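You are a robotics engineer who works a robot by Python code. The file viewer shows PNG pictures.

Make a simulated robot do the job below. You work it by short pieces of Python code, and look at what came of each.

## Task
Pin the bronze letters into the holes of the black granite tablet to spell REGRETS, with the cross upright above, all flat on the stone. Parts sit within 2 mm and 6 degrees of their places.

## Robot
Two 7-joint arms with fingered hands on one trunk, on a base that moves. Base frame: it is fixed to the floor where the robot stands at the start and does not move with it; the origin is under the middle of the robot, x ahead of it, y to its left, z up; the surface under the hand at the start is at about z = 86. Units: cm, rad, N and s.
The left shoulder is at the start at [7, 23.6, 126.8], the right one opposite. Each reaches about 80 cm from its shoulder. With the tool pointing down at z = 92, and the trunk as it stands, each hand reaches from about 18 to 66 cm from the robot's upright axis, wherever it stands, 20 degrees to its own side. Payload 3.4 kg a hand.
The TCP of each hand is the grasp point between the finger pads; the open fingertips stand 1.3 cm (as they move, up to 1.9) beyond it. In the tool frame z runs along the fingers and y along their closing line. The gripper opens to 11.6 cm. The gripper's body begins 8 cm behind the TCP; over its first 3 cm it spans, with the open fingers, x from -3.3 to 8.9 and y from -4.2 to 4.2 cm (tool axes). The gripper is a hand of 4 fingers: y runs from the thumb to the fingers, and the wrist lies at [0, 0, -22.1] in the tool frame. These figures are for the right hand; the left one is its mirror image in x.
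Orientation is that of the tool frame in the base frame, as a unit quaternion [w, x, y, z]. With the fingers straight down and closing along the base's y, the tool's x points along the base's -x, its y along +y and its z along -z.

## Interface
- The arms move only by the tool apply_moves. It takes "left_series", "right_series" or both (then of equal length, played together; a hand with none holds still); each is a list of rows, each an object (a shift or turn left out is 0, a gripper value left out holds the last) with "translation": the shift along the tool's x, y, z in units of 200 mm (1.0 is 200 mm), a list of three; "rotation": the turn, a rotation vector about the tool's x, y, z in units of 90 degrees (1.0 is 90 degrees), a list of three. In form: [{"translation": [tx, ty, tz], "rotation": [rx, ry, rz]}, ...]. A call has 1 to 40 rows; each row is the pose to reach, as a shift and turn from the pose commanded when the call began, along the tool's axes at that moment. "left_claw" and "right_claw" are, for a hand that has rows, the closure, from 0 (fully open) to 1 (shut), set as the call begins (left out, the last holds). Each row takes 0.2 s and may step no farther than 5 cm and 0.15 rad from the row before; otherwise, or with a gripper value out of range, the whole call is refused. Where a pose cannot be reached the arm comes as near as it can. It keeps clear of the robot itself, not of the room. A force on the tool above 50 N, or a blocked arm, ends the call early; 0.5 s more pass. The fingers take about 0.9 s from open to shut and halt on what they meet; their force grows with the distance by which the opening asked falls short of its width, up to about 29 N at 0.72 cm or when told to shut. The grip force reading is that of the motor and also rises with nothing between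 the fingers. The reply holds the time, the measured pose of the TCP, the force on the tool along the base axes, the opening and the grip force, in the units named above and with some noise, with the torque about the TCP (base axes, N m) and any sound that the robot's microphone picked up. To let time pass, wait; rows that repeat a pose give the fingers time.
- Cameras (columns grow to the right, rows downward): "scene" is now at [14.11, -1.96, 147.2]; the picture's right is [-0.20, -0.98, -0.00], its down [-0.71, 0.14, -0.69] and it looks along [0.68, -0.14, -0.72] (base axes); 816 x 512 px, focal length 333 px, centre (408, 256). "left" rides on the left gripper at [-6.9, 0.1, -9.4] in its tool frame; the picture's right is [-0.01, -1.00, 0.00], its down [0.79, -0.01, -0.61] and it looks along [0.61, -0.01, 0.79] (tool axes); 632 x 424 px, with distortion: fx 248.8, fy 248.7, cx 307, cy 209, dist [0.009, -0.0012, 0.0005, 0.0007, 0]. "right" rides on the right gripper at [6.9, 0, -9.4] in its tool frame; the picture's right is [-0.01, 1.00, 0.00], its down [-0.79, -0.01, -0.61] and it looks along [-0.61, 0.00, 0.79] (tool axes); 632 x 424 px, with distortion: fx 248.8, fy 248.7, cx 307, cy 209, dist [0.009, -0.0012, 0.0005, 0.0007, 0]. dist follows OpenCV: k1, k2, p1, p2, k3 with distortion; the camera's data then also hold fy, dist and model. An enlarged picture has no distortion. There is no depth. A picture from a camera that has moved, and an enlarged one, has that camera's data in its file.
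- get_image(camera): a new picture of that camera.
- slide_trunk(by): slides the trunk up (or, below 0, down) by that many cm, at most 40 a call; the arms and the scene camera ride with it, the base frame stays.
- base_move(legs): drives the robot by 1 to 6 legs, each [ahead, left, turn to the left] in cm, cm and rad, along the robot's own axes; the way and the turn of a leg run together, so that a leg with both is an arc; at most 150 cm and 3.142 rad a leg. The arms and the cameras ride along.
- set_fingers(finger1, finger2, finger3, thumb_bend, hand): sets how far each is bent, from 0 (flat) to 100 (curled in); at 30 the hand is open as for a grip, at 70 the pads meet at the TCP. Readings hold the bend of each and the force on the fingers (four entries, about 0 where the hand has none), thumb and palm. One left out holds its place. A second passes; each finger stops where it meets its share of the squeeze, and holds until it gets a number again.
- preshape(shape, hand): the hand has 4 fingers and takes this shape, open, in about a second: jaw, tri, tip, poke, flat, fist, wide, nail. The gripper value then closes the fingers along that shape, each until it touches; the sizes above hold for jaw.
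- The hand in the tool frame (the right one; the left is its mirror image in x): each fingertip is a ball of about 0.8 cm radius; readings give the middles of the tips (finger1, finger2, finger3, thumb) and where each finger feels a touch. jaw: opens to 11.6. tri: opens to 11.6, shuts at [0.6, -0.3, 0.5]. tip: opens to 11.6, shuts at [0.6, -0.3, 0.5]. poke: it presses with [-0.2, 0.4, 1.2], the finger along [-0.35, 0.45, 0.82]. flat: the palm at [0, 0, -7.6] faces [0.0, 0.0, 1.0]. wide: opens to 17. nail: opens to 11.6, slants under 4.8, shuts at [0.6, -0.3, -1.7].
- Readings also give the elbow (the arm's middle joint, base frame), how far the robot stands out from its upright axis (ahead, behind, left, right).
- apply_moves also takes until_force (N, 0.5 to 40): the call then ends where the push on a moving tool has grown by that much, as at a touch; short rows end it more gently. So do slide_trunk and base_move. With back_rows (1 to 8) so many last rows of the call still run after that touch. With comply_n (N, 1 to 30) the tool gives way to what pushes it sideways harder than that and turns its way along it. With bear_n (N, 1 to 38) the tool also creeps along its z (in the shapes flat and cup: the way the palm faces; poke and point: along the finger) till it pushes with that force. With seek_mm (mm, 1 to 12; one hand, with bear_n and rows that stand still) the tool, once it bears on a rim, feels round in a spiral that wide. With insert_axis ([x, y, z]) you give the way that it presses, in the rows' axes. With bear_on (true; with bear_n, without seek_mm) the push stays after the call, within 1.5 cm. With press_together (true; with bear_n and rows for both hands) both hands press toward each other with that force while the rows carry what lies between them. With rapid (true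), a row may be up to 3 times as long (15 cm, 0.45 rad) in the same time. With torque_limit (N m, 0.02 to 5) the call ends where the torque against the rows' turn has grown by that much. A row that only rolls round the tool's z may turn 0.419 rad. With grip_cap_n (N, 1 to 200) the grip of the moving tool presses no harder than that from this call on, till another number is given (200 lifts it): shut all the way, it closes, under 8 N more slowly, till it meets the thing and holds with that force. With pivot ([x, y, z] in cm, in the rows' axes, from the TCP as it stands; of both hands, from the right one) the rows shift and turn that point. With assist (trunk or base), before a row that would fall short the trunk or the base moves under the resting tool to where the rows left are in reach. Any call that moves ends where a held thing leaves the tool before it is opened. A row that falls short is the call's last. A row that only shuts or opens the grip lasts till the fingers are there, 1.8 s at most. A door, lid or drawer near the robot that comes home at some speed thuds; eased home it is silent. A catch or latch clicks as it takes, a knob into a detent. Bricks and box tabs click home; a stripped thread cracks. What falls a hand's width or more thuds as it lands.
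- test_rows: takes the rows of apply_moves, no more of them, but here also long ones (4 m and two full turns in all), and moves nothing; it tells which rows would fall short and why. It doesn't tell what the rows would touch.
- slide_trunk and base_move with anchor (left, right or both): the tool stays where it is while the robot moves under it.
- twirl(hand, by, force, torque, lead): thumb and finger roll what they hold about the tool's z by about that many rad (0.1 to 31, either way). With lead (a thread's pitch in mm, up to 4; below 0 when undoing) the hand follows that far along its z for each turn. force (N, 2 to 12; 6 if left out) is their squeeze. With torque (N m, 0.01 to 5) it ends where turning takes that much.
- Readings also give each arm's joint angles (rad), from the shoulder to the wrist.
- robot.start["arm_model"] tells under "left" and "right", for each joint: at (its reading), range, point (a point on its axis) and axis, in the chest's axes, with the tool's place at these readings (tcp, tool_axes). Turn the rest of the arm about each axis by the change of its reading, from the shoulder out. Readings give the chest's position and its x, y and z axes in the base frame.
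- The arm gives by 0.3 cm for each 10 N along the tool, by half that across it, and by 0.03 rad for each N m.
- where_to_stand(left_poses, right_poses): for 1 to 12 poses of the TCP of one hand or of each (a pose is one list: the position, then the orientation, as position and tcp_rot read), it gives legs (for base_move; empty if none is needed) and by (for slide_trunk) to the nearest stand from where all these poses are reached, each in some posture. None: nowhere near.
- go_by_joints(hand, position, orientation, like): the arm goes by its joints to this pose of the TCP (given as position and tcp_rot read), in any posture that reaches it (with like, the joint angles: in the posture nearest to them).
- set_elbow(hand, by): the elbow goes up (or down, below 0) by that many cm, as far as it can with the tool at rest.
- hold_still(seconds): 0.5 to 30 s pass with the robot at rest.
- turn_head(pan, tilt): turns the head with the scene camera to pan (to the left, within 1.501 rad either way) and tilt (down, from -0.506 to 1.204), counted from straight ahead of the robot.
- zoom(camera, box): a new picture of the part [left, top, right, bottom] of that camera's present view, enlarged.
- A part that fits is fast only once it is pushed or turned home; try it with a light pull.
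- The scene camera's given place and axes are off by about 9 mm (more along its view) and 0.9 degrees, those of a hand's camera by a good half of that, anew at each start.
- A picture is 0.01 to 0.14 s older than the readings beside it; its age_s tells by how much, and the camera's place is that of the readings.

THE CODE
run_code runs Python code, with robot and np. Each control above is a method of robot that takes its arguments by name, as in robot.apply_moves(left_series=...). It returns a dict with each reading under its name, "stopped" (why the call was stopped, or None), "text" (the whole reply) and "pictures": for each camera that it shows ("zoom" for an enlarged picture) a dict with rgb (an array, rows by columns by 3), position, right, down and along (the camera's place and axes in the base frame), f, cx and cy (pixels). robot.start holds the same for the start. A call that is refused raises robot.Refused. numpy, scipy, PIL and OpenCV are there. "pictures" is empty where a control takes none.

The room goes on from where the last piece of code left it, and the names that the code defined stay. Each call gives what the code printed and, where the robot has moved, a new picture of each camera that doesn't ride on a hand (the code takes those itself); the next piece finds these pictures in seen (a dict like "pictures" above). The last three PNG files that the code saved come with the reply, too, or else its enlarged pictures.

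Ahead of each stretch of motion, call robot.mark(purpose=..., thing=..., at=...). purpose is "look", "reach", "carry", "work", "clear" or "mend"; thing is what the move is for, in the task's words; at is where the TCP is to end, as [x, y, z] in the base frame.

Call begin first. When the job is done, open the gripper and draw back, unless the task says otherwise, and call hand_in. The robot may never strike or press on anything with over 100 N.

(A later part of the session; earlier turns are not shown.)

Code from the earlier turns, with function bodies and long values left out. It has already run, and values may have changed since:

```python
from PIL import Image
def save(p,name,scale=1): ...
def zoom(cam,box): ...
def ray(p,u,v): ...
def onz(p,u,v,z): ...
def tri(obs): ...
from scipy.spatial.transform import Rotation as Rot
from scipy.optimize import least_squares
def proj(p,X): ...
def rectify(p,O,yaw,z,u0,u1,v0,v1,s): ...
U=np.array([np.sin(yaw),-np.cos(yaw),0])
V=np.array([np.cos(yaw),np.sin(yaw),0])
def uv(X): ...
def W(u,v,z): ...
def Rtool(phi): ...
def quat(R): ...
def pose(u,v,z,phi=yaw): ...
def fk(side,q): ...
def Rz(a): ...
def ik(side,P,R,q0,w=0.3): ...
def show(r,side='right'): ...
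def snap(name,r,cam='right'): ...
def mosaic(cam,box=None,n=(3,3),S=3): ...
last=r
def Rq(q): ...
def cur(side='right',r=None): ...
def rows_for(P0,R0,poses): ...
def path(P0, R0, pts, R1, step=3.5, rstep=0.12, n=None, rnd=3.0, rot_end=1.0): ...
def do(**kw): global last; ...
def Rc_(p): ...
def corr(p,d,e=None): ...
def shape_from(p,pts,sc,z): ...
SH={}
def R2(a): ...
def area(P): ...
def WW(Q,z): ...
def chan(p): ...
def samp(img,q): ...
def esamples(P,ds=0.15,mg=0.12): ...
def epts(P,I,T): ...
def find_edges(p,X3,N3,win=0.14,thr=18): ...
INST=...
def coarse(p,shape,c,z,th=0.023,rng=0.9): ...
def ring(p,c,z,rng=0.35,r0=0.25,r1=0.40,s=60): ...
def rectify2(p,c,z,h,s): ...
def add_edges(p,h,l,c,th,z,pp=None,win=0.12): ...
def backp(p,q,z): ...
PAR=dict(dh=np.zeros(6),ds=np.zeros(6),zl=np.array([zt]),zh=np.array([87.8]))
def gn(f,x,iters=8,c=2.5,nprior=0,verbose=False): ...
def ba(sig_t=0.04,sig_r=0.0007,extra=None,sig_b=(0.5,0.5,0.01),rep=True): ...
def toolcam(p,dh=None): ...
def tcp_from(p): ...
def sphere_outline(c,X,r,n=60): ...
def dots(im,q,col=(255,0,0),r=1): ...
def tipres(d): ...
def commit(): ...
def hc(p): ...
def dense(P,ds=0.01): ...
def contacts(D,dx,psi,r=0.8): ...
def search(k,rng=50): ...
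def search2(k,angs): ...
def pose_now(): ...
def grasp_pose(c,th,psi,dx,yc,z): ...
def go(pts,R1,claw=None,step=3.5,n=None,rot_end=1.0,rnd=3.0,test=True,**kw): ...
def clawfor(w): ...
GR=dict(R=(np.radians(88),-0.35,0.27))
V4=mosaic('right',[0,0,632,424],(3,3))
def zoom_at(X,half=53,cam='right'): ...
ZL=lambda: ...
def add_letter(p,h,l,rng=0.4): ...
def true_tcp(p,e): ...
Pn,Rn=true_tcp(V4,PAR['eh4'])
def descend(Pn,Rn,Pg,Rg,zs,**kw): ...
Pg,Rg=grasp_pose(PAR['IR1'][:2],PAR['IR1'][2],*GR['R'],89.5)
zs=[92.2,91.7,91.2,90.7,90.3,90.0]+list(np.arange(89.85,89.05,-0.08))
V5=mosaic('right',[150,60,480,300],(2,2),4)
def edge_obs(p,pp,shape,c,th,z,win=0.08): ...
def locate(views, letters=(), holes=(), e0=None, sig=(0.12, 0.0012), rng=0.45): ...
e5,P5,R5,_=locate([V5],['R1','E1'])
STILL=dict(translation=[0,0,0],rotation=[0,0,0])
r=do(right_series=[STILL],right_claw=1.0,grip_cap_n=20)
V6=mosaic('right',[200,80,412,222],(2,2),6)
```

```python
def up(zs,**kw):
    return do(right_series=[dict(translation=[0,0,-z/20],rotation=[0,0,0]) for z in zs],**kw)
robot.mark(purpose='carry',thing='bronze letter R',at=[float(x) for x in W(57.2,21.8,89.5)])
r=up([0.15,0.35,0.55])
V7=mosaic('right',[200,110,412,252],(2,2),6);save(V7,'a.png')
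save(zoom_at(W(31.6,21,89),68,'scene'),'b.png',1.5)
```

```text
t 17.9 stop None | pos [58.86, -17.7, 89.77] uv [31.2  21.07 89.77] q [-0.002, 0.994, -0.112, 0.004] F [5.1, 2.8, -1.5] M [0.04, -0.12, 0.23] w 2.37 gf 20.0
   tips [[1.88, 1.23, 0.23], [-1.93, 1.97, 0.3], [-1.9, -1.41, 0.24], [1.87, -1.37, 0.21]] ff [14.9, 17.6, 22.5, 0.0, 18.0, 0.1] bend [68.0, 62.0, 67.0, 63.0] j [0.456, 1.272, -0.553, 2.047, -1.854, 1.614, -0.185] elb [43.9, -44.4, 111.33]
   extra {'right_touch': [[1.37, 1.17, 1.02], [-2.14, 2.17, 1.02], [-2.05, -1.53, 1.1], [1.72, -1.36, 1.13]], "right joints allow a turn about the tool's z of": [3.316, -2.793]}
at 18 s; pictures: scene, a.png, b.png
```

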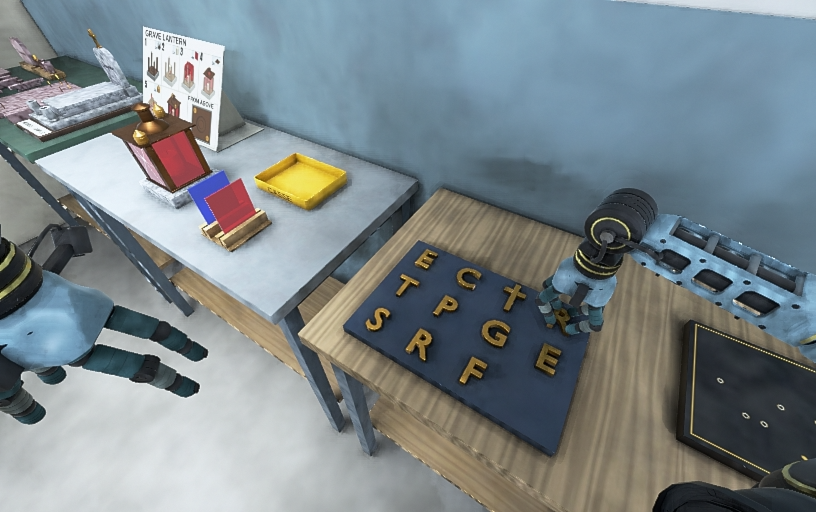

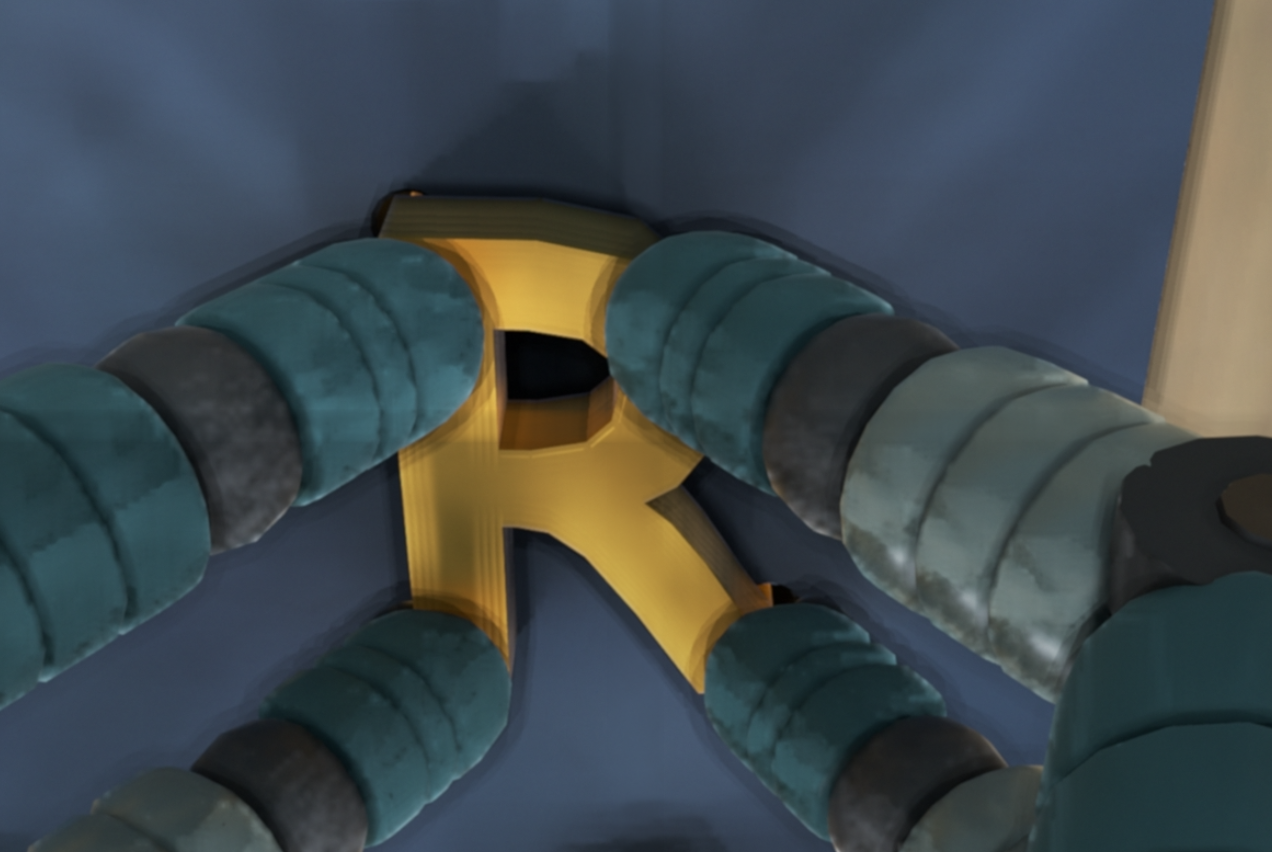

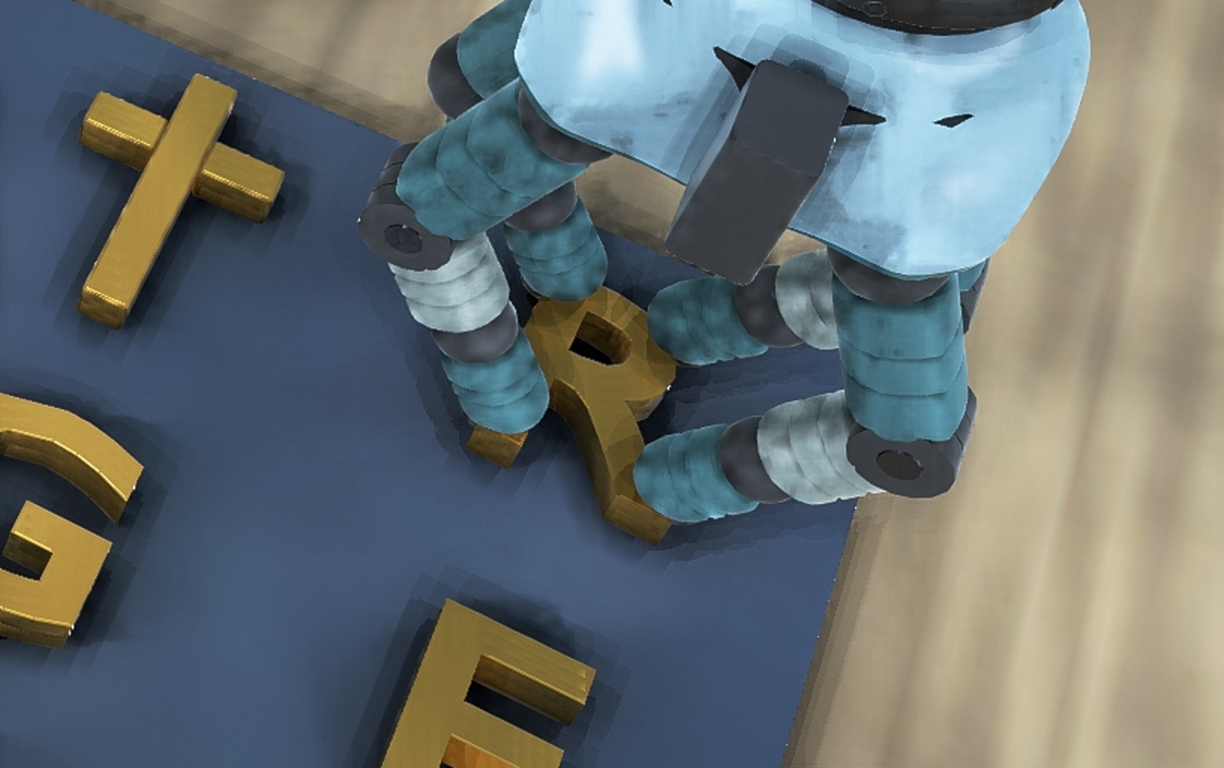

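```python
def fit_hand(p,shape,x0,wins=(0.25,0.15,0.08),prior=(0.5,0.5,0.5,0.1,0.1,0.2),draw=None):
    # x: letter's top-face origin in the tool frame and rotvec after the base orientation; letter axes: x right, y up, z out of the face
    t0,R0=x0;c=toolcam(p);chan(p);c['_g']=p['_g']
    P=SH[shape];I,T=esamples(P,ds=0.06);X,N=epts(P,I,T);X=np.c_[X,np.zeros(len(X))];N=np.c_[N,np.zeros(len(N))]
    x=np.zeros(6)
    def pose(x): return t0+x[:3],Rot.from_rotvec(x[3:]).as_matrix()@R0
    for win in wins:
        t,R=pose(x);X3=X@R.T+t;N3=N@R.T
        q,ok=find_edges(c,X3,N3,win);w=np.where(np.einsum('ij,ij->i',N3,c['position']-X3)<0,1,.5)[ok]
        d=c['along']+np.outer((q[ok,0]-c['cx'])/c['f'],c['right'])+np.outer((q[ok,1]-c['cy'])/c['f'],c['down'])
        def f(x):
            t,R=pose(x);o=R.T@(c['position']-t);dd=d@R;Y=o+dd*(-o[2]/dd[:,2])[:,None]
            return np.r_[np.einsum('ij,ij->i',Y-X[ok],N[ok])*w/0.02,x/np.array(prior)]
        x,sd=gn(f,x,nprior=6,c=1.5,iters=12)
    t,R=pose(x);e=f(x)[:-6]*0.02
    tilt=np.degrees(np.array([R[0,2],R[1,2]]))
    print('in hand',shape,'n',ok.sum(),'med err %.3f'%np.median(np.abs(e)),'t',t.round(3),'normal tilt',tilt.round(2),'yaw %.2f'%np.degrees(np.arctan2(R[1,0],R[0,0])),'sd',sd.round(3))
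    if draw:
        im=p['rgb'].copy();dots(im,proj(c,X@R.T+t));dots(im,q[ok],(0,255,0));Image.fromarray(im).save(draw)
    return t,R
def letter_world(c,th,z):
    a=th;ex=np.cos(a)*U+np.sin(a)*V;ey=-np.sin(a)*U+np.cos(a)*V
    return W(c[0],c[1],z),np.stack([ex,ey,[0,0,1.]],1)
def to_tool(P,R,t,Rl): return R.T@(t-P),R.T@Rl
x0=to_tool(P5,R5,*letter_world(PAR['IR1'][:2],PAR['IR1'][2],ZL()))
h5=fit_hand(V5,'R',x0)
h6=fit_hand(V6,'R',x0)
h7=fit_hand(V7,'R',(h6[0]+[-0.2,0,0.35],h6[1]),draw='a.png')
V7w=mosaic('right',[100,60,540,330],(2,2),3)
e7,P7,R7,_=locate([V7w],['E1','X'])
print('letter top world',uv(P7+R7@h7[0]))
```

```text
in hand R n 254 med err 0.002 t [0.21  0.335 0.478] normal tilt [ 0.27 -0.13] yaw 88.20 sd [0.011 0.004 0.018 0.003 0.003 0.002]
in hand R n 169 med err 0.003 t [0.166 0.329 0.525] normal tilt [-0.74 -0.41] yaw 91.68 sd [0.016 0.004 0.027 0.011 0.008 0.003]
in hand R n 121 med err 0.004 t [-0.034  0.407  0.923] normal tilt [-0.64 -0.26] yaw 92.07 sd [0.024 0.007 0.04  0.019 0.009 0.006]
locate [('E1', 204), ('X', 88)] [] e [-0.14   0.106  0.228  0.     0.001 -0.   ] rms 0.17 tcp [31.184 20.906 89.943] sd [0.016 0.021 0.017]
letter top world [31.586 20.878 89.017]
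at 18 s; pictures: a.png
```

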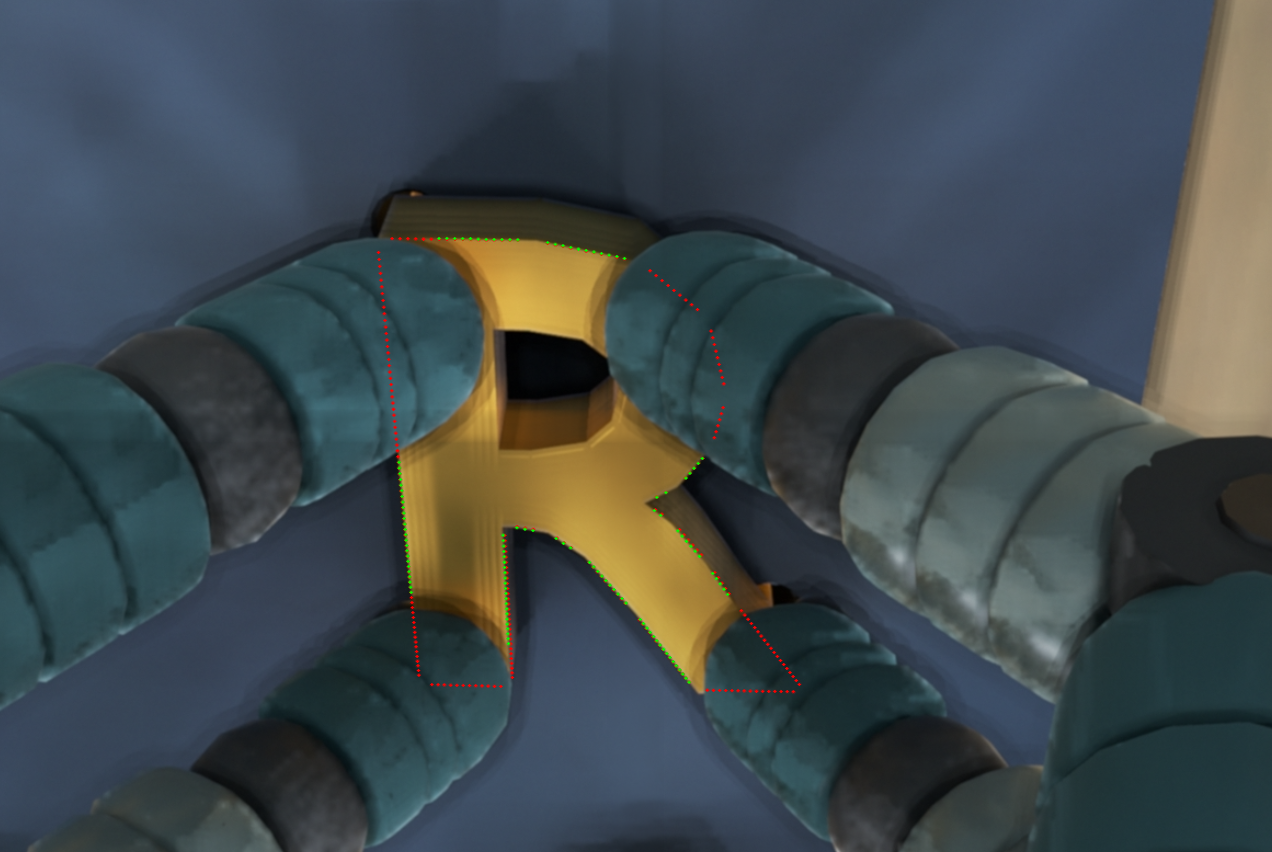

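```python
def rel(ds,rots=None,**kw):
    # ds: shifts in the base frame; rots: rotation vectors in the base frame
    P0,R0=pose_now();rots=rots if rots is not None else [np.zeros(3)]*len(ds)
    return do(right_series=rows_for(P0,R0,[(P0+np.array(d),Rot.from_rotvec(w).as_matrix()@R0) for d,w in zip(ds,rots)]),**kw)
r=rel([[0.08,0.045,0.15],[0.09,0.05,0.4],[0.09,0.05,0.6],[0.09,0.05,0.6]],[[0,0,0.006]]*4)
V8=mosaic('right',[200,110,412,252],(2,2),6)
h8=fit_hand(V8,'R',h7,draw='a.png')
V8w=mosaic('right',[100,60,540,330],(2,2),3)
e8,P8,R8,_=locate([V8w],['E1','X'])
print('letter top world',uv(P8+R8@h8[0]))
save(zoom_at(W(31.6,21,89),68,'scene'),'b.png',1.5)
```

```text
t 18.9 stop None | pos [58.81, -17.55, 90.45] uv [31.06 20.99 90.45] q [0.0, 0.994, -0.111, 0.0] F [3.7, 1.4, -2.3] M [0.04, -0.08, 0.11] w 2.33 gf 19.6
   tips [[1.88, 1.23, 0.23], [-1.93, 1.97, 0.3], [-1.9, -1.41, 0.24], [1.87, -1.37, 0.21]] ff [13.9, 15.1, 20.5, 0.1, 16.0, 0.1] bend [68.0, 62.0, 66.0, 63.0] j [0.473, 1.267, -0.548, 2.042, -1.84, 1.639, -0.19] elb [43.78, -44.27, 111.37]
   extra {'right_touch': [[1.41, 1.21, 1.09], [-2.33, 2.05, 1.09], [-2.03, -1.59, 1.09], [1.53, -1.38, 1.11]], "right joints allow a turn about the tool's z of": [3.316, -2.793]}
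in hand R n 119 med err 0.004 t [-0.044  0.401  0.946] normal tilt [-0.71 -0.1 ] yaw 92.24 sd [0.024 0.007 0.04  0.019 0.009 0.006]
locate [('E1', 204), ('X', 110)] [] e [-0.184  0.073  0.033  0.    -0.001  0.   ] rms 0.21 tcp [31.187 20.928 90.564] sd [0.016 0.021 0.016]
letter top world [31.586 20.882 89.617]
at 19 s; pictures: scene, a.png, b.png
```

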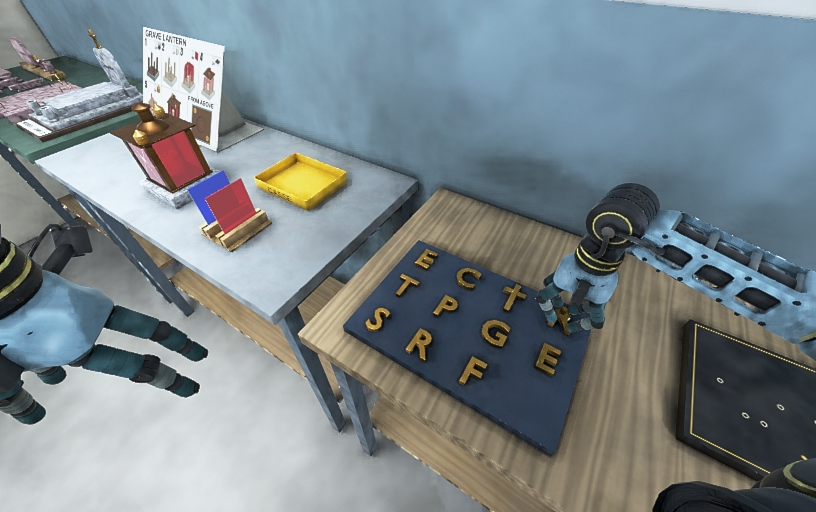

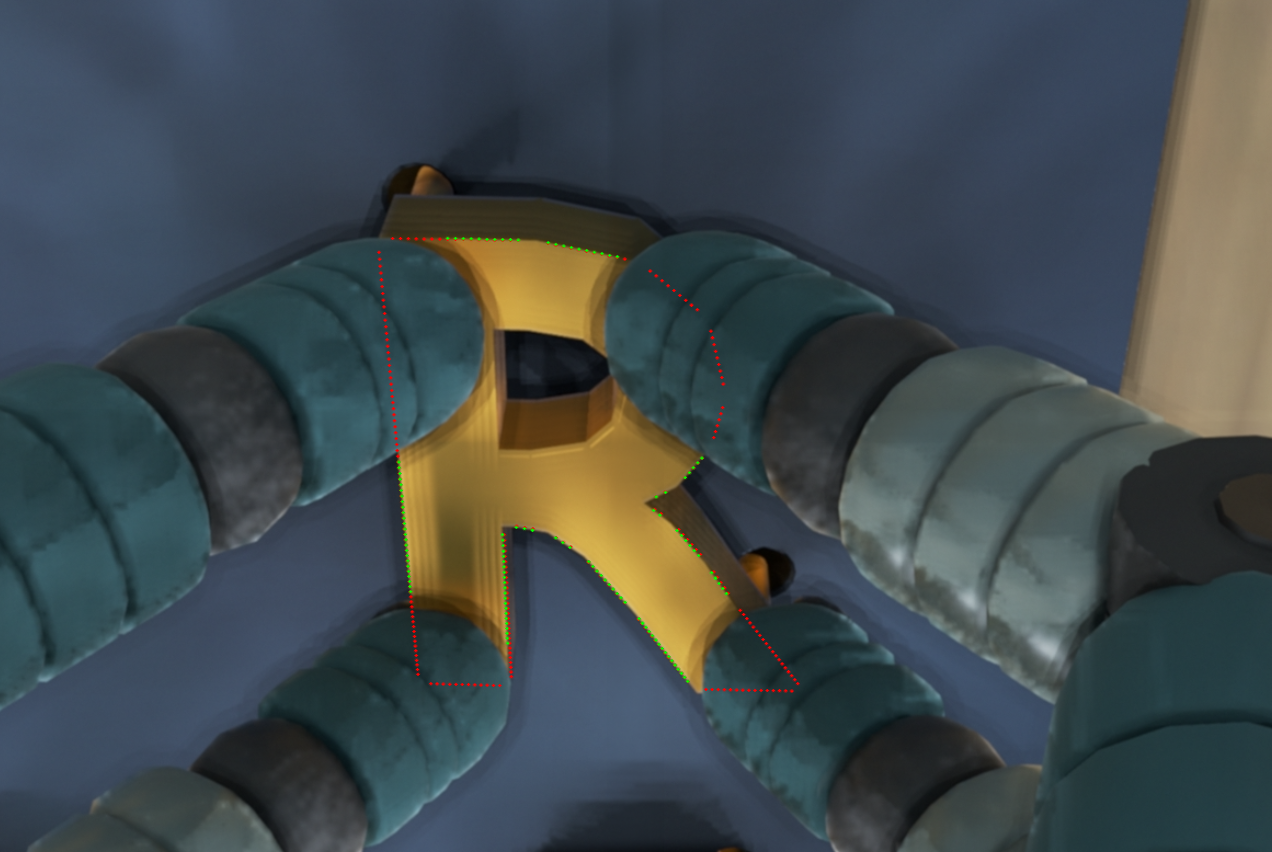

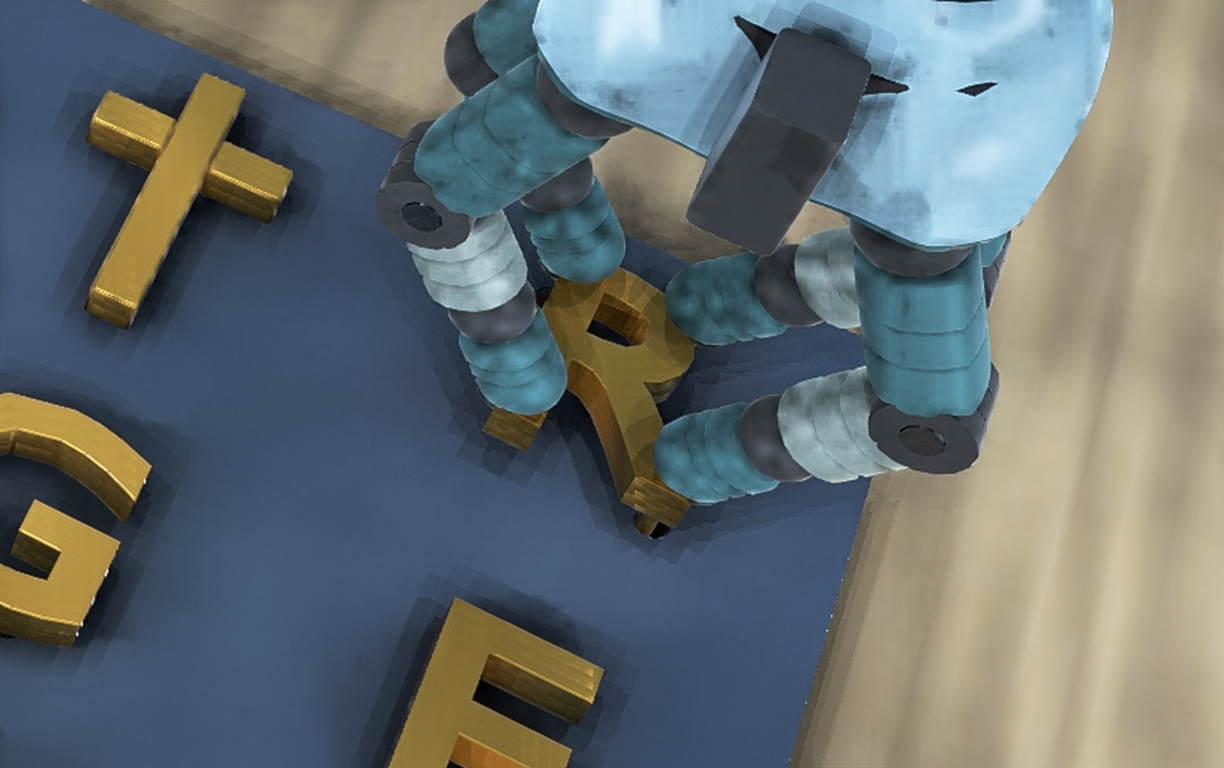

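```python
PIN=dict(R=np.array([(-1.62,2.13),(1.48,-2.10)]))
def flat(h):
    t,R=h;a=np.arctan2(R[1,0],R[0,0])
    return t,np.array([[np.cos(a),np.sin(a),0],[np.sin(a),-np.cos(a),0],[0,0,-1.]])
def place_pose(shape,holes,h,ztop,pins=None):
    pins=PIN[shape] if pins is None else pins
    H=np.array([PAR['H'+k][:2] if isinstance(k,str) else k for k in holes]);dp=pins[1]-pins[0];dh=H[1]-H[0]
    th=np.arctan2(dh[1],dh[0])-np.arctan2(dp[1],dp[0]);th=(th+np.pi)%(2*np.pi)-np.pi
    c=H.mean(0)-R2(th)@pins.mean(0)
    t,Rl=letter_world(c,th,ztop);th_,Rh=flat(h)
    R=Rl@Rh.T;return t-R@th_,R,c,th
Pt,Rt,c,th=place_pose('R',['t1','b1'],h8,91.8);print(uv(Pt),c,th)
P0,R0=pose_now()
def carry(Pt,Rt,zc=94.0,lift=1.4,step=3.5,**kw):
    P0,R0=pose_now()
    first=[(P0+[0,0,z],R0) for z in (lift*0.25,lift*0.6,lift)]
    A=first[-1][0]
    ps=path(A,R0,[np.r_[A[:2],zc],np.r_[Pt[:2],zc],Pt],Rt,step=step,rnd=2.0)
    rows=rows_for(P0,R0,first+ps)
    t=robot.test_rows(right_series=rows)['text']
    if not t.startswith('every row is in reach'): raise RuntimeError(t)
    r=do(right_series=rows,**kw)
    P,R=pose_now();print('   cam-tcp uv',uv(P).round(3),'err',(uv(P)-uv(Pt)).round(3),'rot err',Rot.from_matrix(R@Rt.T).as_rotvec(degrees=True).round(2))
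    return r
r=carry(Pt,Rt,lift=1.0)
V9=mosaic('right',[200,90,412,252],(2,3),6);V9w=mosaic('right',[0,0,632,330],(3,3),3)
h9=fit_hand(V9,'R',h8,draw='a.png');save(V9w,'b.png',0.7)
```

```text
[56.842 21.794 92.746] [57.244 21.772] 0.01568153052303467
t 21.1 stop stopped in row 9 (right hand): the held thing left the tool; the commanded pose is now the measured one | pos [57.35, -24.65, 93.73] uv [38.31 21.09 93.73] q [0.0, 0.995, -0.102, 0.001] F [0.8, -0.1, -0.1] M [-0.03, 0.06, 0.0] w 0.56 gf 0.0
   tips [[1.95, 0.8, 0.48], [-1.93, 1.29, 0.34], [-1.98, -0.95, 0.36], [1.81, -1.14, 0.39]] ff [0.0, 0.0, 0.0, 0.1, 0.0, 0.0] bend [70.0, 67.0, 70.0, 68.0] j [0.326, 1.796, -0.52, 2.166, -1.496, 1.297, -0.328] elb [39.56, -48.78, 123.87]
   extra {"right joints allow a turn about the tool's z of": [3.316, -2.618], 'stopped in row 9 (right hand)': 'the held thing left the tool; the commanded pose is now the measured one'}
   cam-tcp uv [38.304 21.201 93.876] err [-18.537  -0.594   1.131] rot err [-0.05  0.06 -2.3 ]
in hand R n 16 med err 0.006 t [-0.482  0.672  0.431] normal tilt [-0.18  2.59] yaw 100.14 sd [0.215 0.066 0.349 0.096 0.095 0.041]
at 21 s; pictures: scene, a.png, b.png
```

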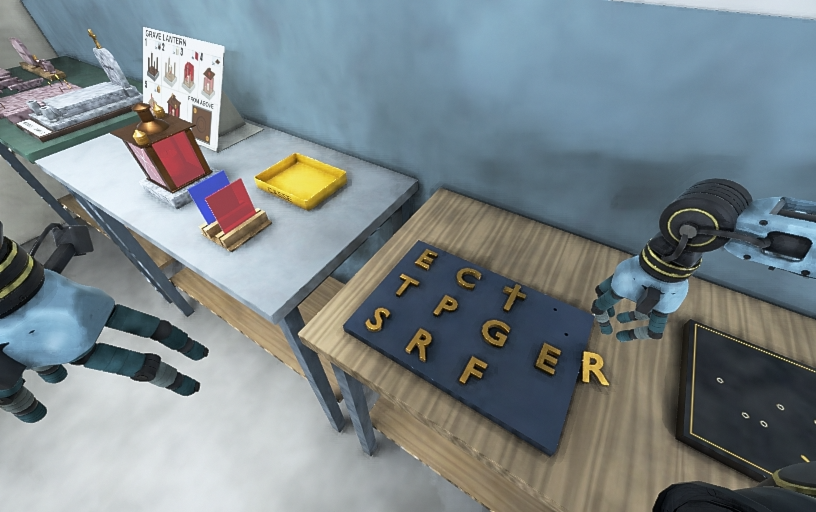

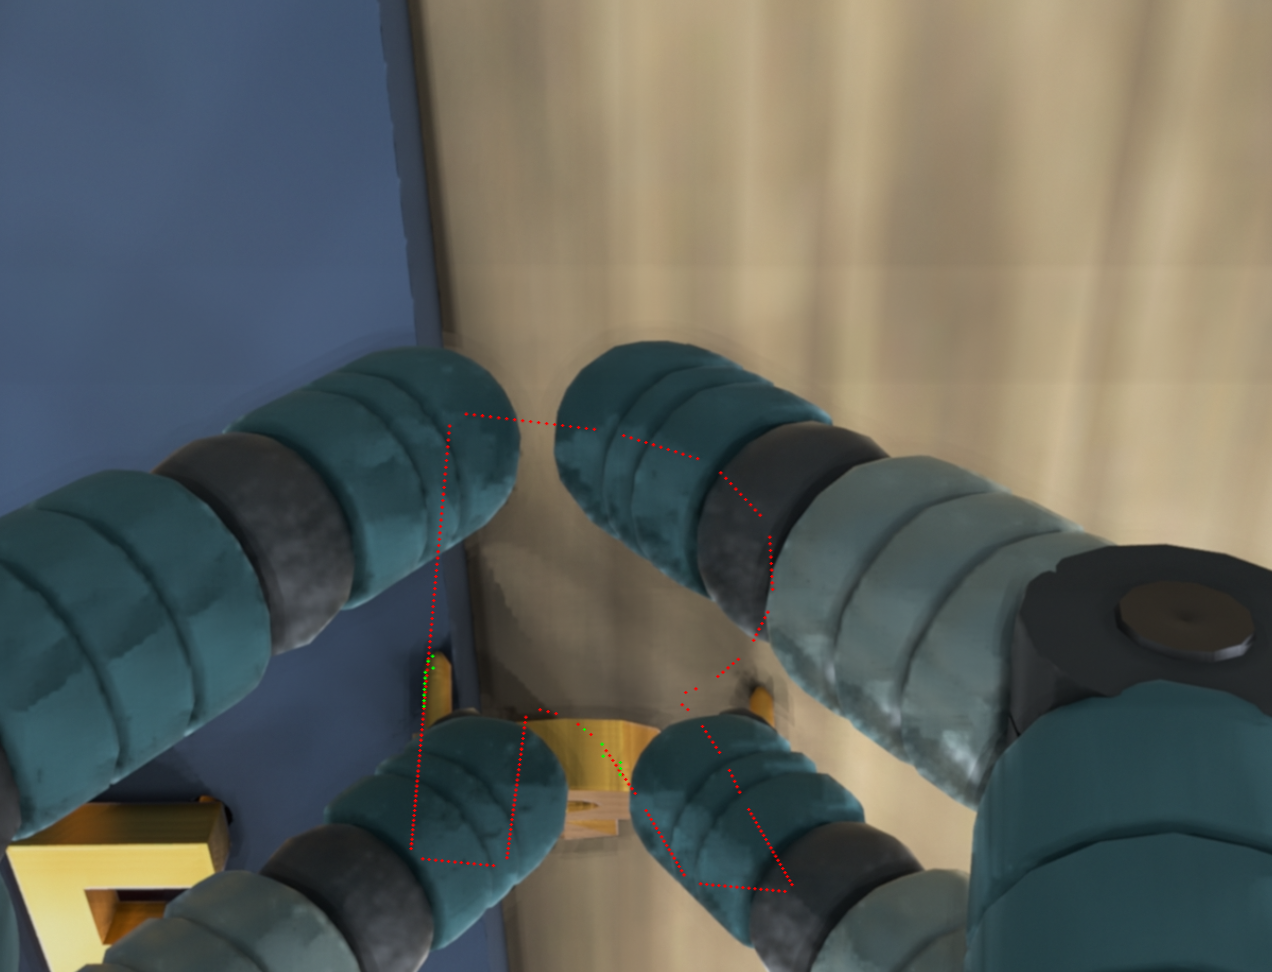

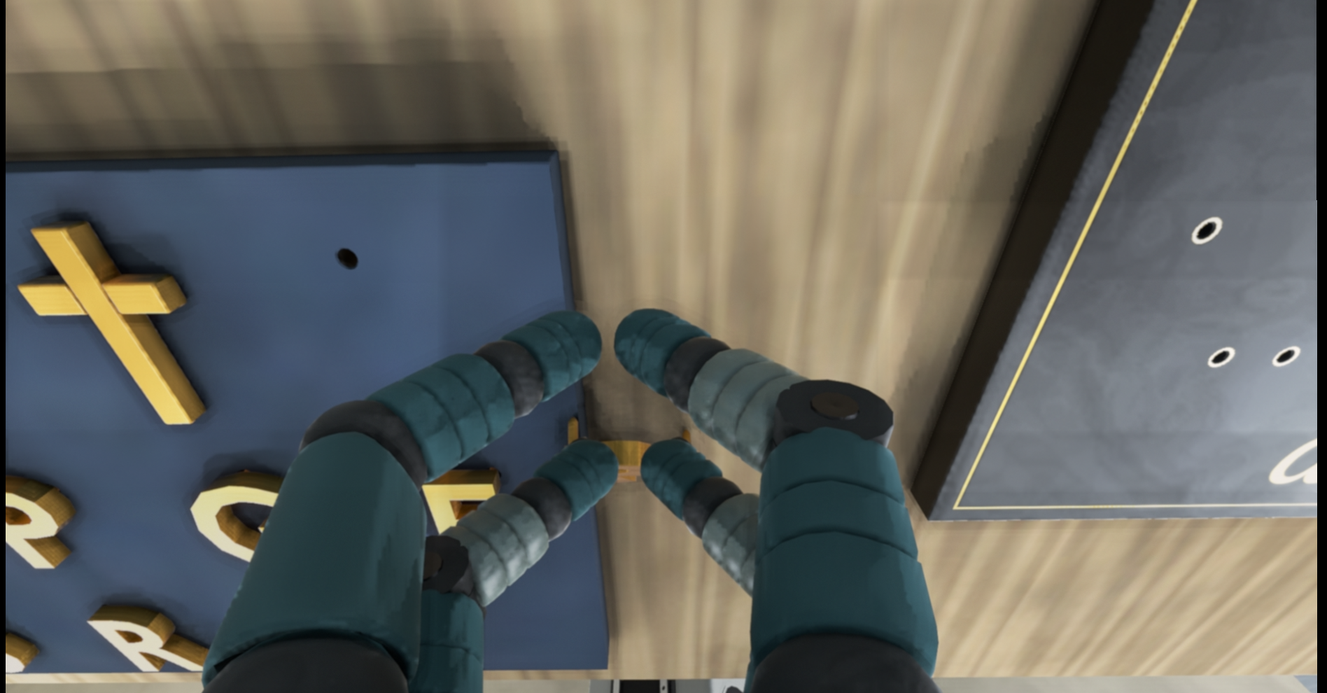

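```python
print(r['text'][:200].replace('\n',' | '));print({k:v for k,v in r.items() if 'sound' in k or 'hear' in k})
SD=zoom('scene',[530,322,666,407]);save(SD,'a.png',1.5)
SDw=mosaic('scene',[330,230,816,512],(3,3),4)
HD=zoom('right',[245,180,351,251]);save(HD,'b.png',2)
g=robot.get_image(camera='left')['pictures']['left'];save(g,'c.png',2)
```

```text
time: 21.1 | left_position: [20.68, 27.35, 108.55] | left_tcp_rot: [-0.002, -0.271, 0.963, 0.0] | left_contact_force: [0.1, -0.4, -0.2] | left_moment: [0.01, -0.02, -0.02] | left_grip_width: 11.57 | left_gripper_
{}
at 21 s; pictures: a.png, b.png, c.png
```

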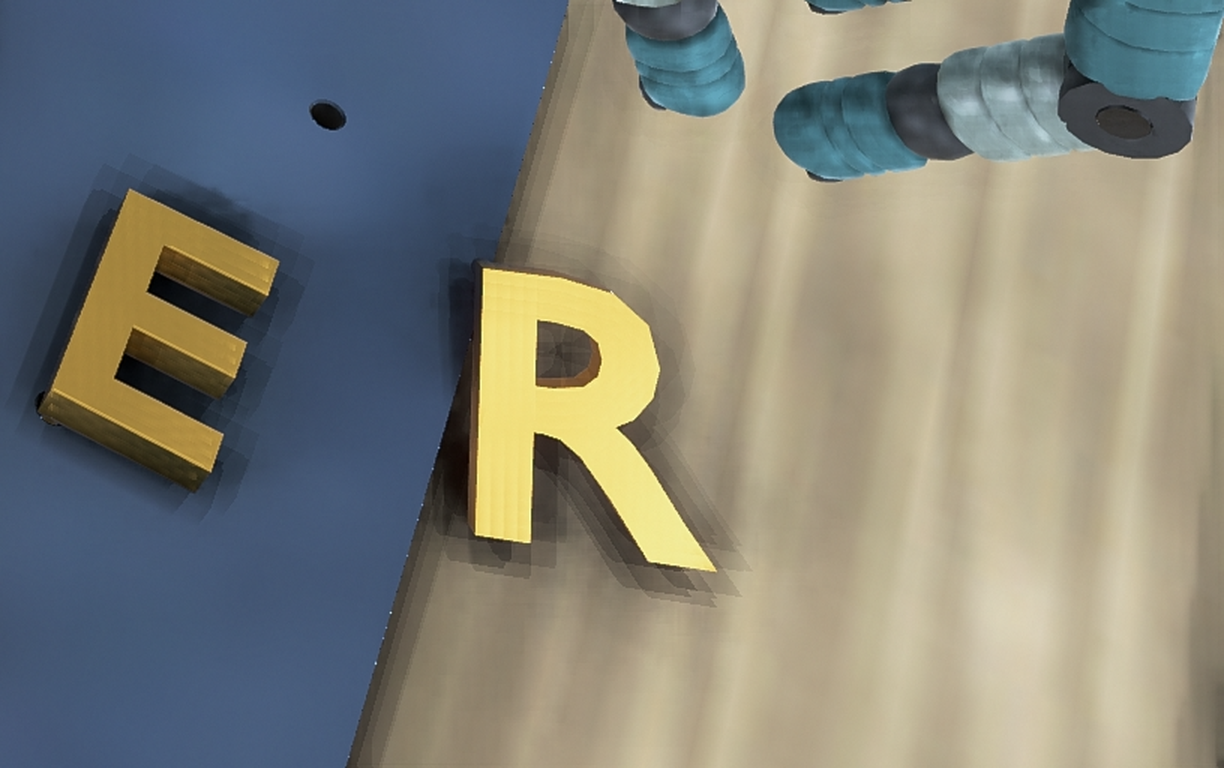

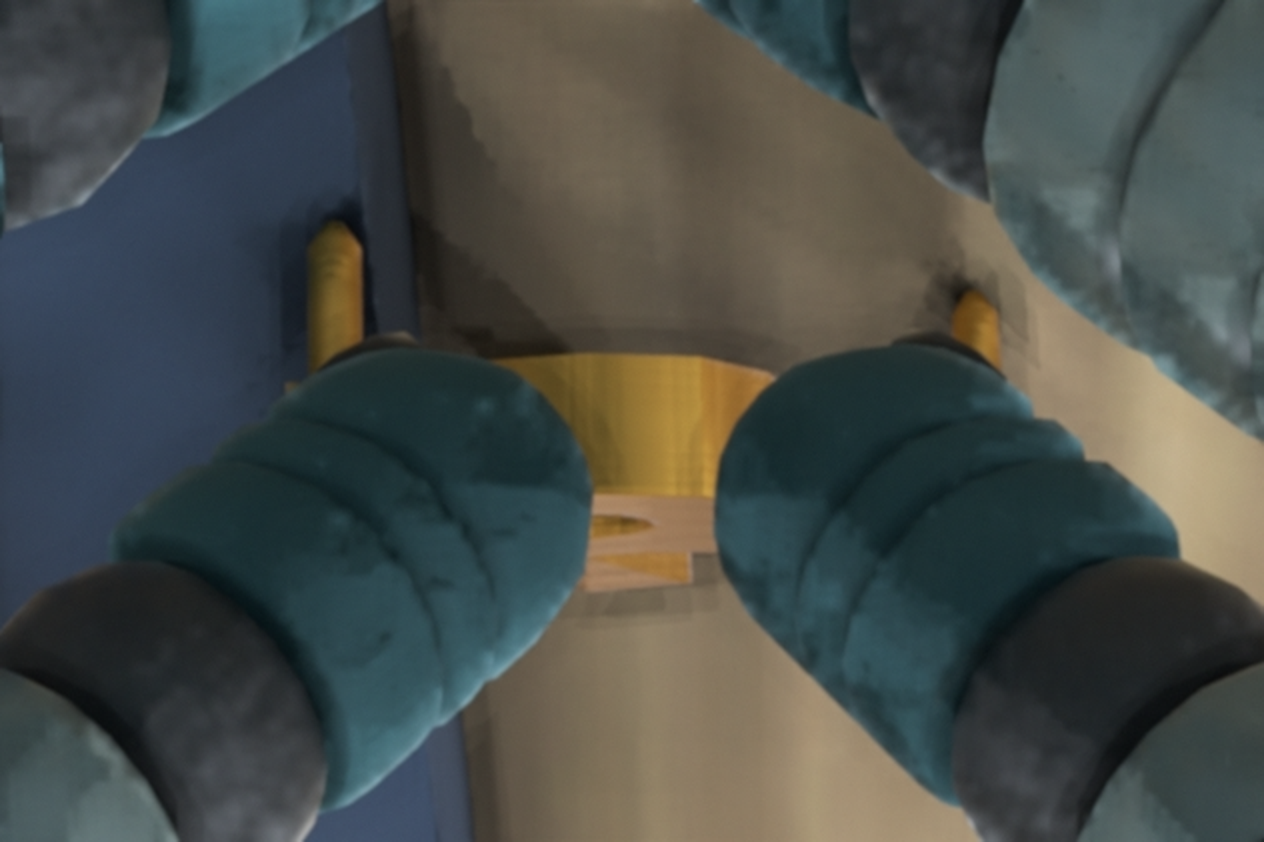

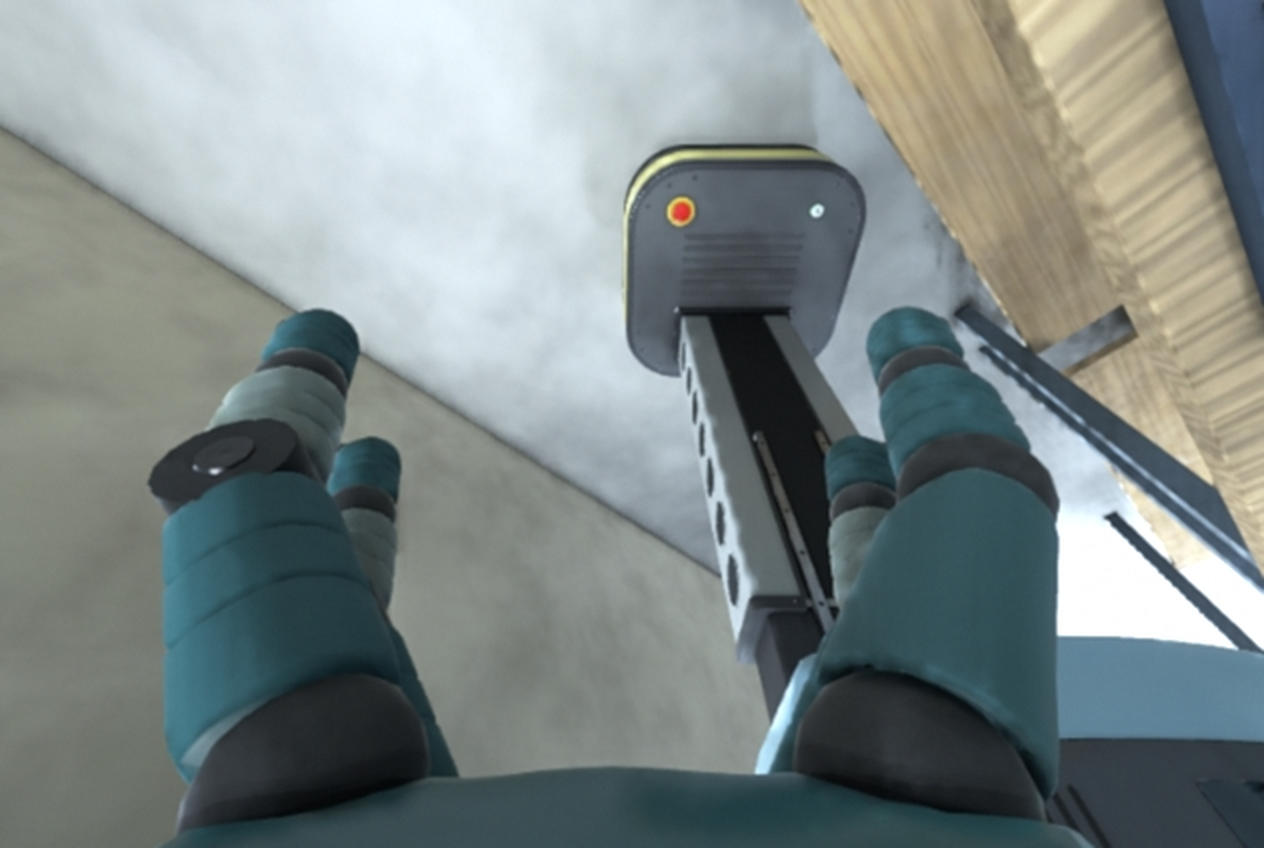

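```python
def locate_s(views,letters,holes=(),e0=None):
    dh=PAR['dh'].copy();PAR['dh']=PAR['ds']
    try: out=locate(views,letters,holes,e0=e0)
    finally: PAR['dh']=dh
    return out[0]
eS=locate_s([SDw],['E1','X','R2','F','T','E2'],['t1','b1','b2','t2'])
cS=corr(SD,PAR['ds'],eS)
e9,P9,R9,_=locate([V9w],['X'],['t1','b1','b2'])
cH=corr(HD,PAR['dh'],e9)
print(SH['R'].round(2).tolist())
S_=SH['R']
def nearest(S_,p): return S_[np.argmin(np.linalg.norm(S_-p,axis=1))]
pts=[((-1.93,2.4),(484,268)),((-1.93,-2.35),(476,535)),((-0.99,-2.35),(530,543)),((1.93,-2.34),(717,572)),((0.83,-2.35),(650,561)),((0.28,-0.1),(616,428)),((-1.01,-0.38),(535,432)),((0.96,1.01),(660,369)),((0.77,1.75),(649,324)),((0.19,2.25),(612,291))]
Xl=np.array([np.r_[nearest(S_,np.array(a)),0] for a,b in pts]);ql=np.array([b for a,b in pts])/1.5
ZH=float(PAR['zh'][0]);TH=0.85
def fR(x):
    R=Rot.from_rotvec(x[3:6]).as_matrix();t=x[:3];L=x[6];p1=np.r_[x[7:9],-TH-L];p2=np.r_[x[7:9]+[3.10,-4.23],-TH-L]
    res=[((proj(cS,Xl@R.T+t)-ql)/1.0).ravel()]
    res.append((proj(cH,R@p1+t)[0]-np.array([338,221])/2)/1.5);res.append((proj(cH,R@p2+t)[0]-np.array([972,289])/2)/1.5)
    res.append((proj(cH,R@np.r_[nearest(S_,np.array((0.19,2.25))),0]+t)[0]-np.array([703,496])/2)/3)
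    res.append((proj(cH,R@np.r_[nearest(S_,np.array((0.19,2.25))),-TH]+t)[0]-np.array([700,356])/2)/3)
    res.append([((R@p1+t)[2]-ZH)/0.1,(x[7]+1.62)/0.1,(x[8]-2.13)/0.1])
    return np.concatenate(res)
t0_,R0l=letter_world((38.5,14),0.2,88.8)
x=np.r_[t0_,Rot.from_matrix(Rot.from_rotvec(U*0.7).as_matrix()@R0l).as_rotvec(),1.2,-1.62,2.13]
s=least_squares(fR,x);x=s.x;print(s.fun.round(1));RD=Rot.from_rotvec(x[3:6]).as_matrix();tD=x[:3]
B=np.stack([U,V,[0,0,1]],1)
print('origin',uv(tD),'axes in uv',(B.T@RD).T.round(3),'pin len',x[6],'pin1',x[7:9])
for n,p in dict(pin1=np.r_[x[7:9],-TH-x[6]],pin2=np.r_[x[7:9]+[3.10,-4.23],-TH-x[6]],footL=[-1.93,-2.35,-TH],footR=[-0.99,-2.35,-TH],TL=[-1.93,2.4,0],BL=[-1.93,-2.35,0],leg=[1.93,-2.35,0],bowl=[0.96,1,0]).items(): print(n,uv(RD@np.array(p)+tD))
cW=corr(SDw,PAR['ds'],eS)
print('pad edge',[uv(onz(cS,a/1.5,b/1.5,ZH)) for a,b in ((568,0),(348,768))])
```

```text
locate [('E1', 204), ('X', 196), ('R2', 157), ('F', 166), ('T', 159), ('E2', 204)] ['t1', 'b1', 'b2', 't2'] e [-0.077 -0.042  0.063  0.    -0.    -0.   ] rms 0.24 tcp [ 21.582 -13.242 130.932] sd [0.021 0.018 0.022]
locate [('X', 195)] ['t1', 'b1'] e [-0.243 -0.008  0.015  0.     0.001  0.001] rms 0.16 tcp [38.369 20.96  93.895] sd [0.018 0.033 0.009]
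[[-1.92, -2.34], [-0.99, -2.34], [-1.0, -0.38], [-0.62, -0.44], [-0.3, -0.69], [0.19, -1.36], [0.82, -2.34], [1.92, -2.34], [1.16, -1.23], [0.89, -0.77], [0.53, -0.3], [0.28, -0.1], [0.57, 0.07], [0.85, 0.48], [0.96, 1.02], [0.77, 1.75], [0.19, 2.24], [-0.67, 2.41], [-1.92, 2.4]]
[  1.4   0.4  -1.5  -2.8   1.1  -1.    1.6   1.7  -1.5   0.5   1.7   0.9   0.7  -0.4   3.4   2.7   3.7   3.8   4.2   3.6  -0.1  -0.6   0.7   0.5 -15.3  -3.4
 -14.2  -2.7   0.6  -2.5  -0. ]
origin [38.831 15.069 88.515] axes in uv [[ 0.935  0.231  0.269]
 [-0.354  0.651  0.672]
 [-0.02  -0.723  0.69 ]] pin len 0.8587212524545522 pin1 [-1.872  2.129]
pin1 [36.361 17.258 88.263]
pin2 [40.757 15.222 86.254]
footL [37.874 13.709 85.83 ]
footR [38.753 13.926 86.083]
TL [36.177 16.185 89.609]
BL [37.858 13.094 86.417]
leg [41.467 13.986 87.455]
bowl [39.375 15.941 89.445]
pad edge [array([36.41 , 24.186, 88.198]), array([36.732,  6.661, 88.198])]
at 21 s; pictures: none, as the robot has not moved
```

```python
def fR(x):
    R=Rot.from_rotvec(x[3:6]).as_matrix();t=x[:3];L=x[6];p1=np.r_[x[7:9],-TH-L];p2=np.r_[x[7:9]+[3.10,-4.23],-TH-L]
    res=[((proj(cS,Xl@R.T+t)-ql)/1.0).ravel()]
    res.append((proj(cH,R@p1+t)[0]-np.array([338,221])/2)/1.5);res.append((proj(cH,R@p2+t)[0]-np.array([972,289])/2)/1.5)
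    res.append((proj(cH,R@np.r_[nearest(S_,np.array((0.77,1.75))),0]+t)[0]-np.array([703,496])/2)/3)
    res.append((proj(cH,R@np.r_[nearest(S_,np.array((0.77,1.75))),-x[9]]+t)[0]-np.array([700,356])/2)/3)
    res.append([((R@p1+t)[2]-ZH)/0.1,(x[7]+1.62)/0.2,(x[8]-2.13)/0.2])
    return np.concatenate(res)
s=least_squares(fR,np.r_[x[:9],0.85]);x=s.x;print(s.fun.round(1));RD=Rot.from_rotvec(x[3:6]).as_matrix();tD=x[:3]
print('origin',uv(tD),'axes in uv',(B.T@RD).T.round(3),'pin len',x[6],'pin1',x[7:9],'th',x[9])
for n,p in dict(pin1=np.r_[x[7:9],-TH-x[6]],pin2=np.r_[x[7:9]+[3.10,-4.23],-TH-x[6]],footL=[-1.93,-2.35,-TH],footR=[-0.99,-2.35,-TH],TL=[-1.93,2.4,0],BL=[-1.93,-2.35,0],leg=[1.93,-2.35,0],bowl=[0.96,1,0]).items(): print(n,uv(RD@np.array(p)+tD))
def clear(X):
    q=uv(X);edge=36.41+(24.186-q[1])*0.0184
    dx=max(q[0]-edge,0);dz=max(q[2]-ZH,0)
    return min(np.hypot(dx,dz),q[2]-(ZH-2.0))-0.8
for zc in(-0.2,-0.4):
  for nm,p in dict(L20=(-2.72,2.0),L15=(-2.72,1.5),L10=(-2.72,1.0),L05=(-2.72,0.5),Lopen=(-3.3,1.2),Lm2=(-2.72,-2),top=(-1.3,3.2),top2=(0.3,3.0),bot=(-1.4,-3.14),bot2=(1.4,-3.14),R1=(1.76,1.0),Rleg=(2.7,-2.1)).items():
    print(zc,nm,round(clear(RD@np.r_[p,zc]+tD),2),end=' | ')
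  print()
```

```text
[-1.1 -0.9 -1.1  0.4  1.4  1.1  0.8 -0.1 -1.7  0.3 -0.  -0.7 -0.3 -0.3  0.5 -0.6  0.3  0.3  0.9  0.4 -0.3  0.2  0.3 -0.2  0.7 -0.1 -0.   0.  -0.2 -0.1 -0.2]
origin [38.723 14.899 88.778] axes in uv [[ 0.931  0.309  0.195]
 [-0.362  0.699  0.617]
 [ 0.054 -0.645  0.762]] pin len 1.2099229019603566 pin1 [-1.63   2.083] th 0.8983265571185907
pin1 [36.341 17.18  88.176]
pin2 [40.756 15.182 86.171]
footL [37.731 13.209 86.303]
footR [38.605 13.499 86.487]
TL [36.059 15.979 89.883]
BL [37.776 12.66  86.951]
leg [41.369 13.853 87.705]
bowl [39.255 15.894 89.583]
-0.2 L20 0.33 | -0.2 L15 0.02 | -0.2 L10 -0.29 | -0.2 L05 -0.6 | -0.2 Lopen -0.28 | -0.2 Lm2 -0.52 | -0.2 top 1.35 | -0.2 top2 1.91 | -0.2 bot -0.58 | -0.2 bot2 -0.04 | -0.2 R1 2.59 | -0.2 Rleg 0.86 | 
-0.4 L20 0.18 | -0.4 L15 -0.13 | -0.4 L10 -0.44 | -0.4 L05 -0.75 | -0.4 Lopen -0.43 | -0.4 Lm2 -0.52 | -0.4 top 1.2 | -0.4 top2 1.77 | -0.4 bot -0.74 | -0.4 bot2 -0.19 | -0.4 R1 2.44 | -0.4 Rleg 0.71 |
at 21 s; pictures: none, as the robot has not moved
```

```python
TH=0.9;PL_=1.2;PIN['R']=np.array([(-1.63,2.10),(1.47,-2.13)])
a=np.radians(11.7);yt=np.array([np.cos(a),-np.sin(a),0]);zt_=np.array([0,0,-1.]);xt=np.cross(yt,zt_)
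Rtl=np.stack([xt,yt,zt_],1);mid=np.array([-0.49,1.29,-0.33])
RgD=RD@Rtl;PgD=RD@(mid+1.9*xt-0.5*zt_)+tD
pre=PgD-3.5*RgD[:,2]
print(uv(PgD),uv(pre),uv(PgD-22.1*RgD[:,2]))
for y in(-2.9,-2.28,2.28,2.9): print(y,clear(PgD+RgD@np.array([-1.9,y,0.5])))
P0,R0=pose_now()
ps=path(P0,R0,[pre],RgD,step=2.5)+path(pre,RgD,[PgD],RgD,step=1.5)
print(robot.test_rows(right_series=rows_for(P0,R0,ps))['text'])
print(last['right_elbow'],last['right_joint angles'])
```

```text
[37.496 16.958 90.832] [37.685 14.7   93.5  ] [ 38.691   2.699 107.675]
-2.9 0.03704943777658509
-2.28 0.07811217248125213
2.28 2.380121963212315
2.9 2.421184697916968
right hand would fall short: row 4, 5, 6, 7, 8, 9, 10, 11, 12 (row 4: joint 4 at its end (1 is at the shoulder); short by 0.5 cm and 0.052 rad; the last pose is in reach with the trunk moved by 10.0 cm; with assist the robot looks for a place from which the rows are in reach)
right fingertips at the last pose, as now bent (base frame): [[55.0, -23.8, 91.6], [52.0, -24.3, 89.3], [52.1, -22.1, 89.1], [55.0, -22.0, 91.6]]
[39.56, -48.78, 123.87] [0.326, 1.796, -0.52, 2.166, -1.496, 1.297, -0.328]
at 21 s; pictures: scene
```

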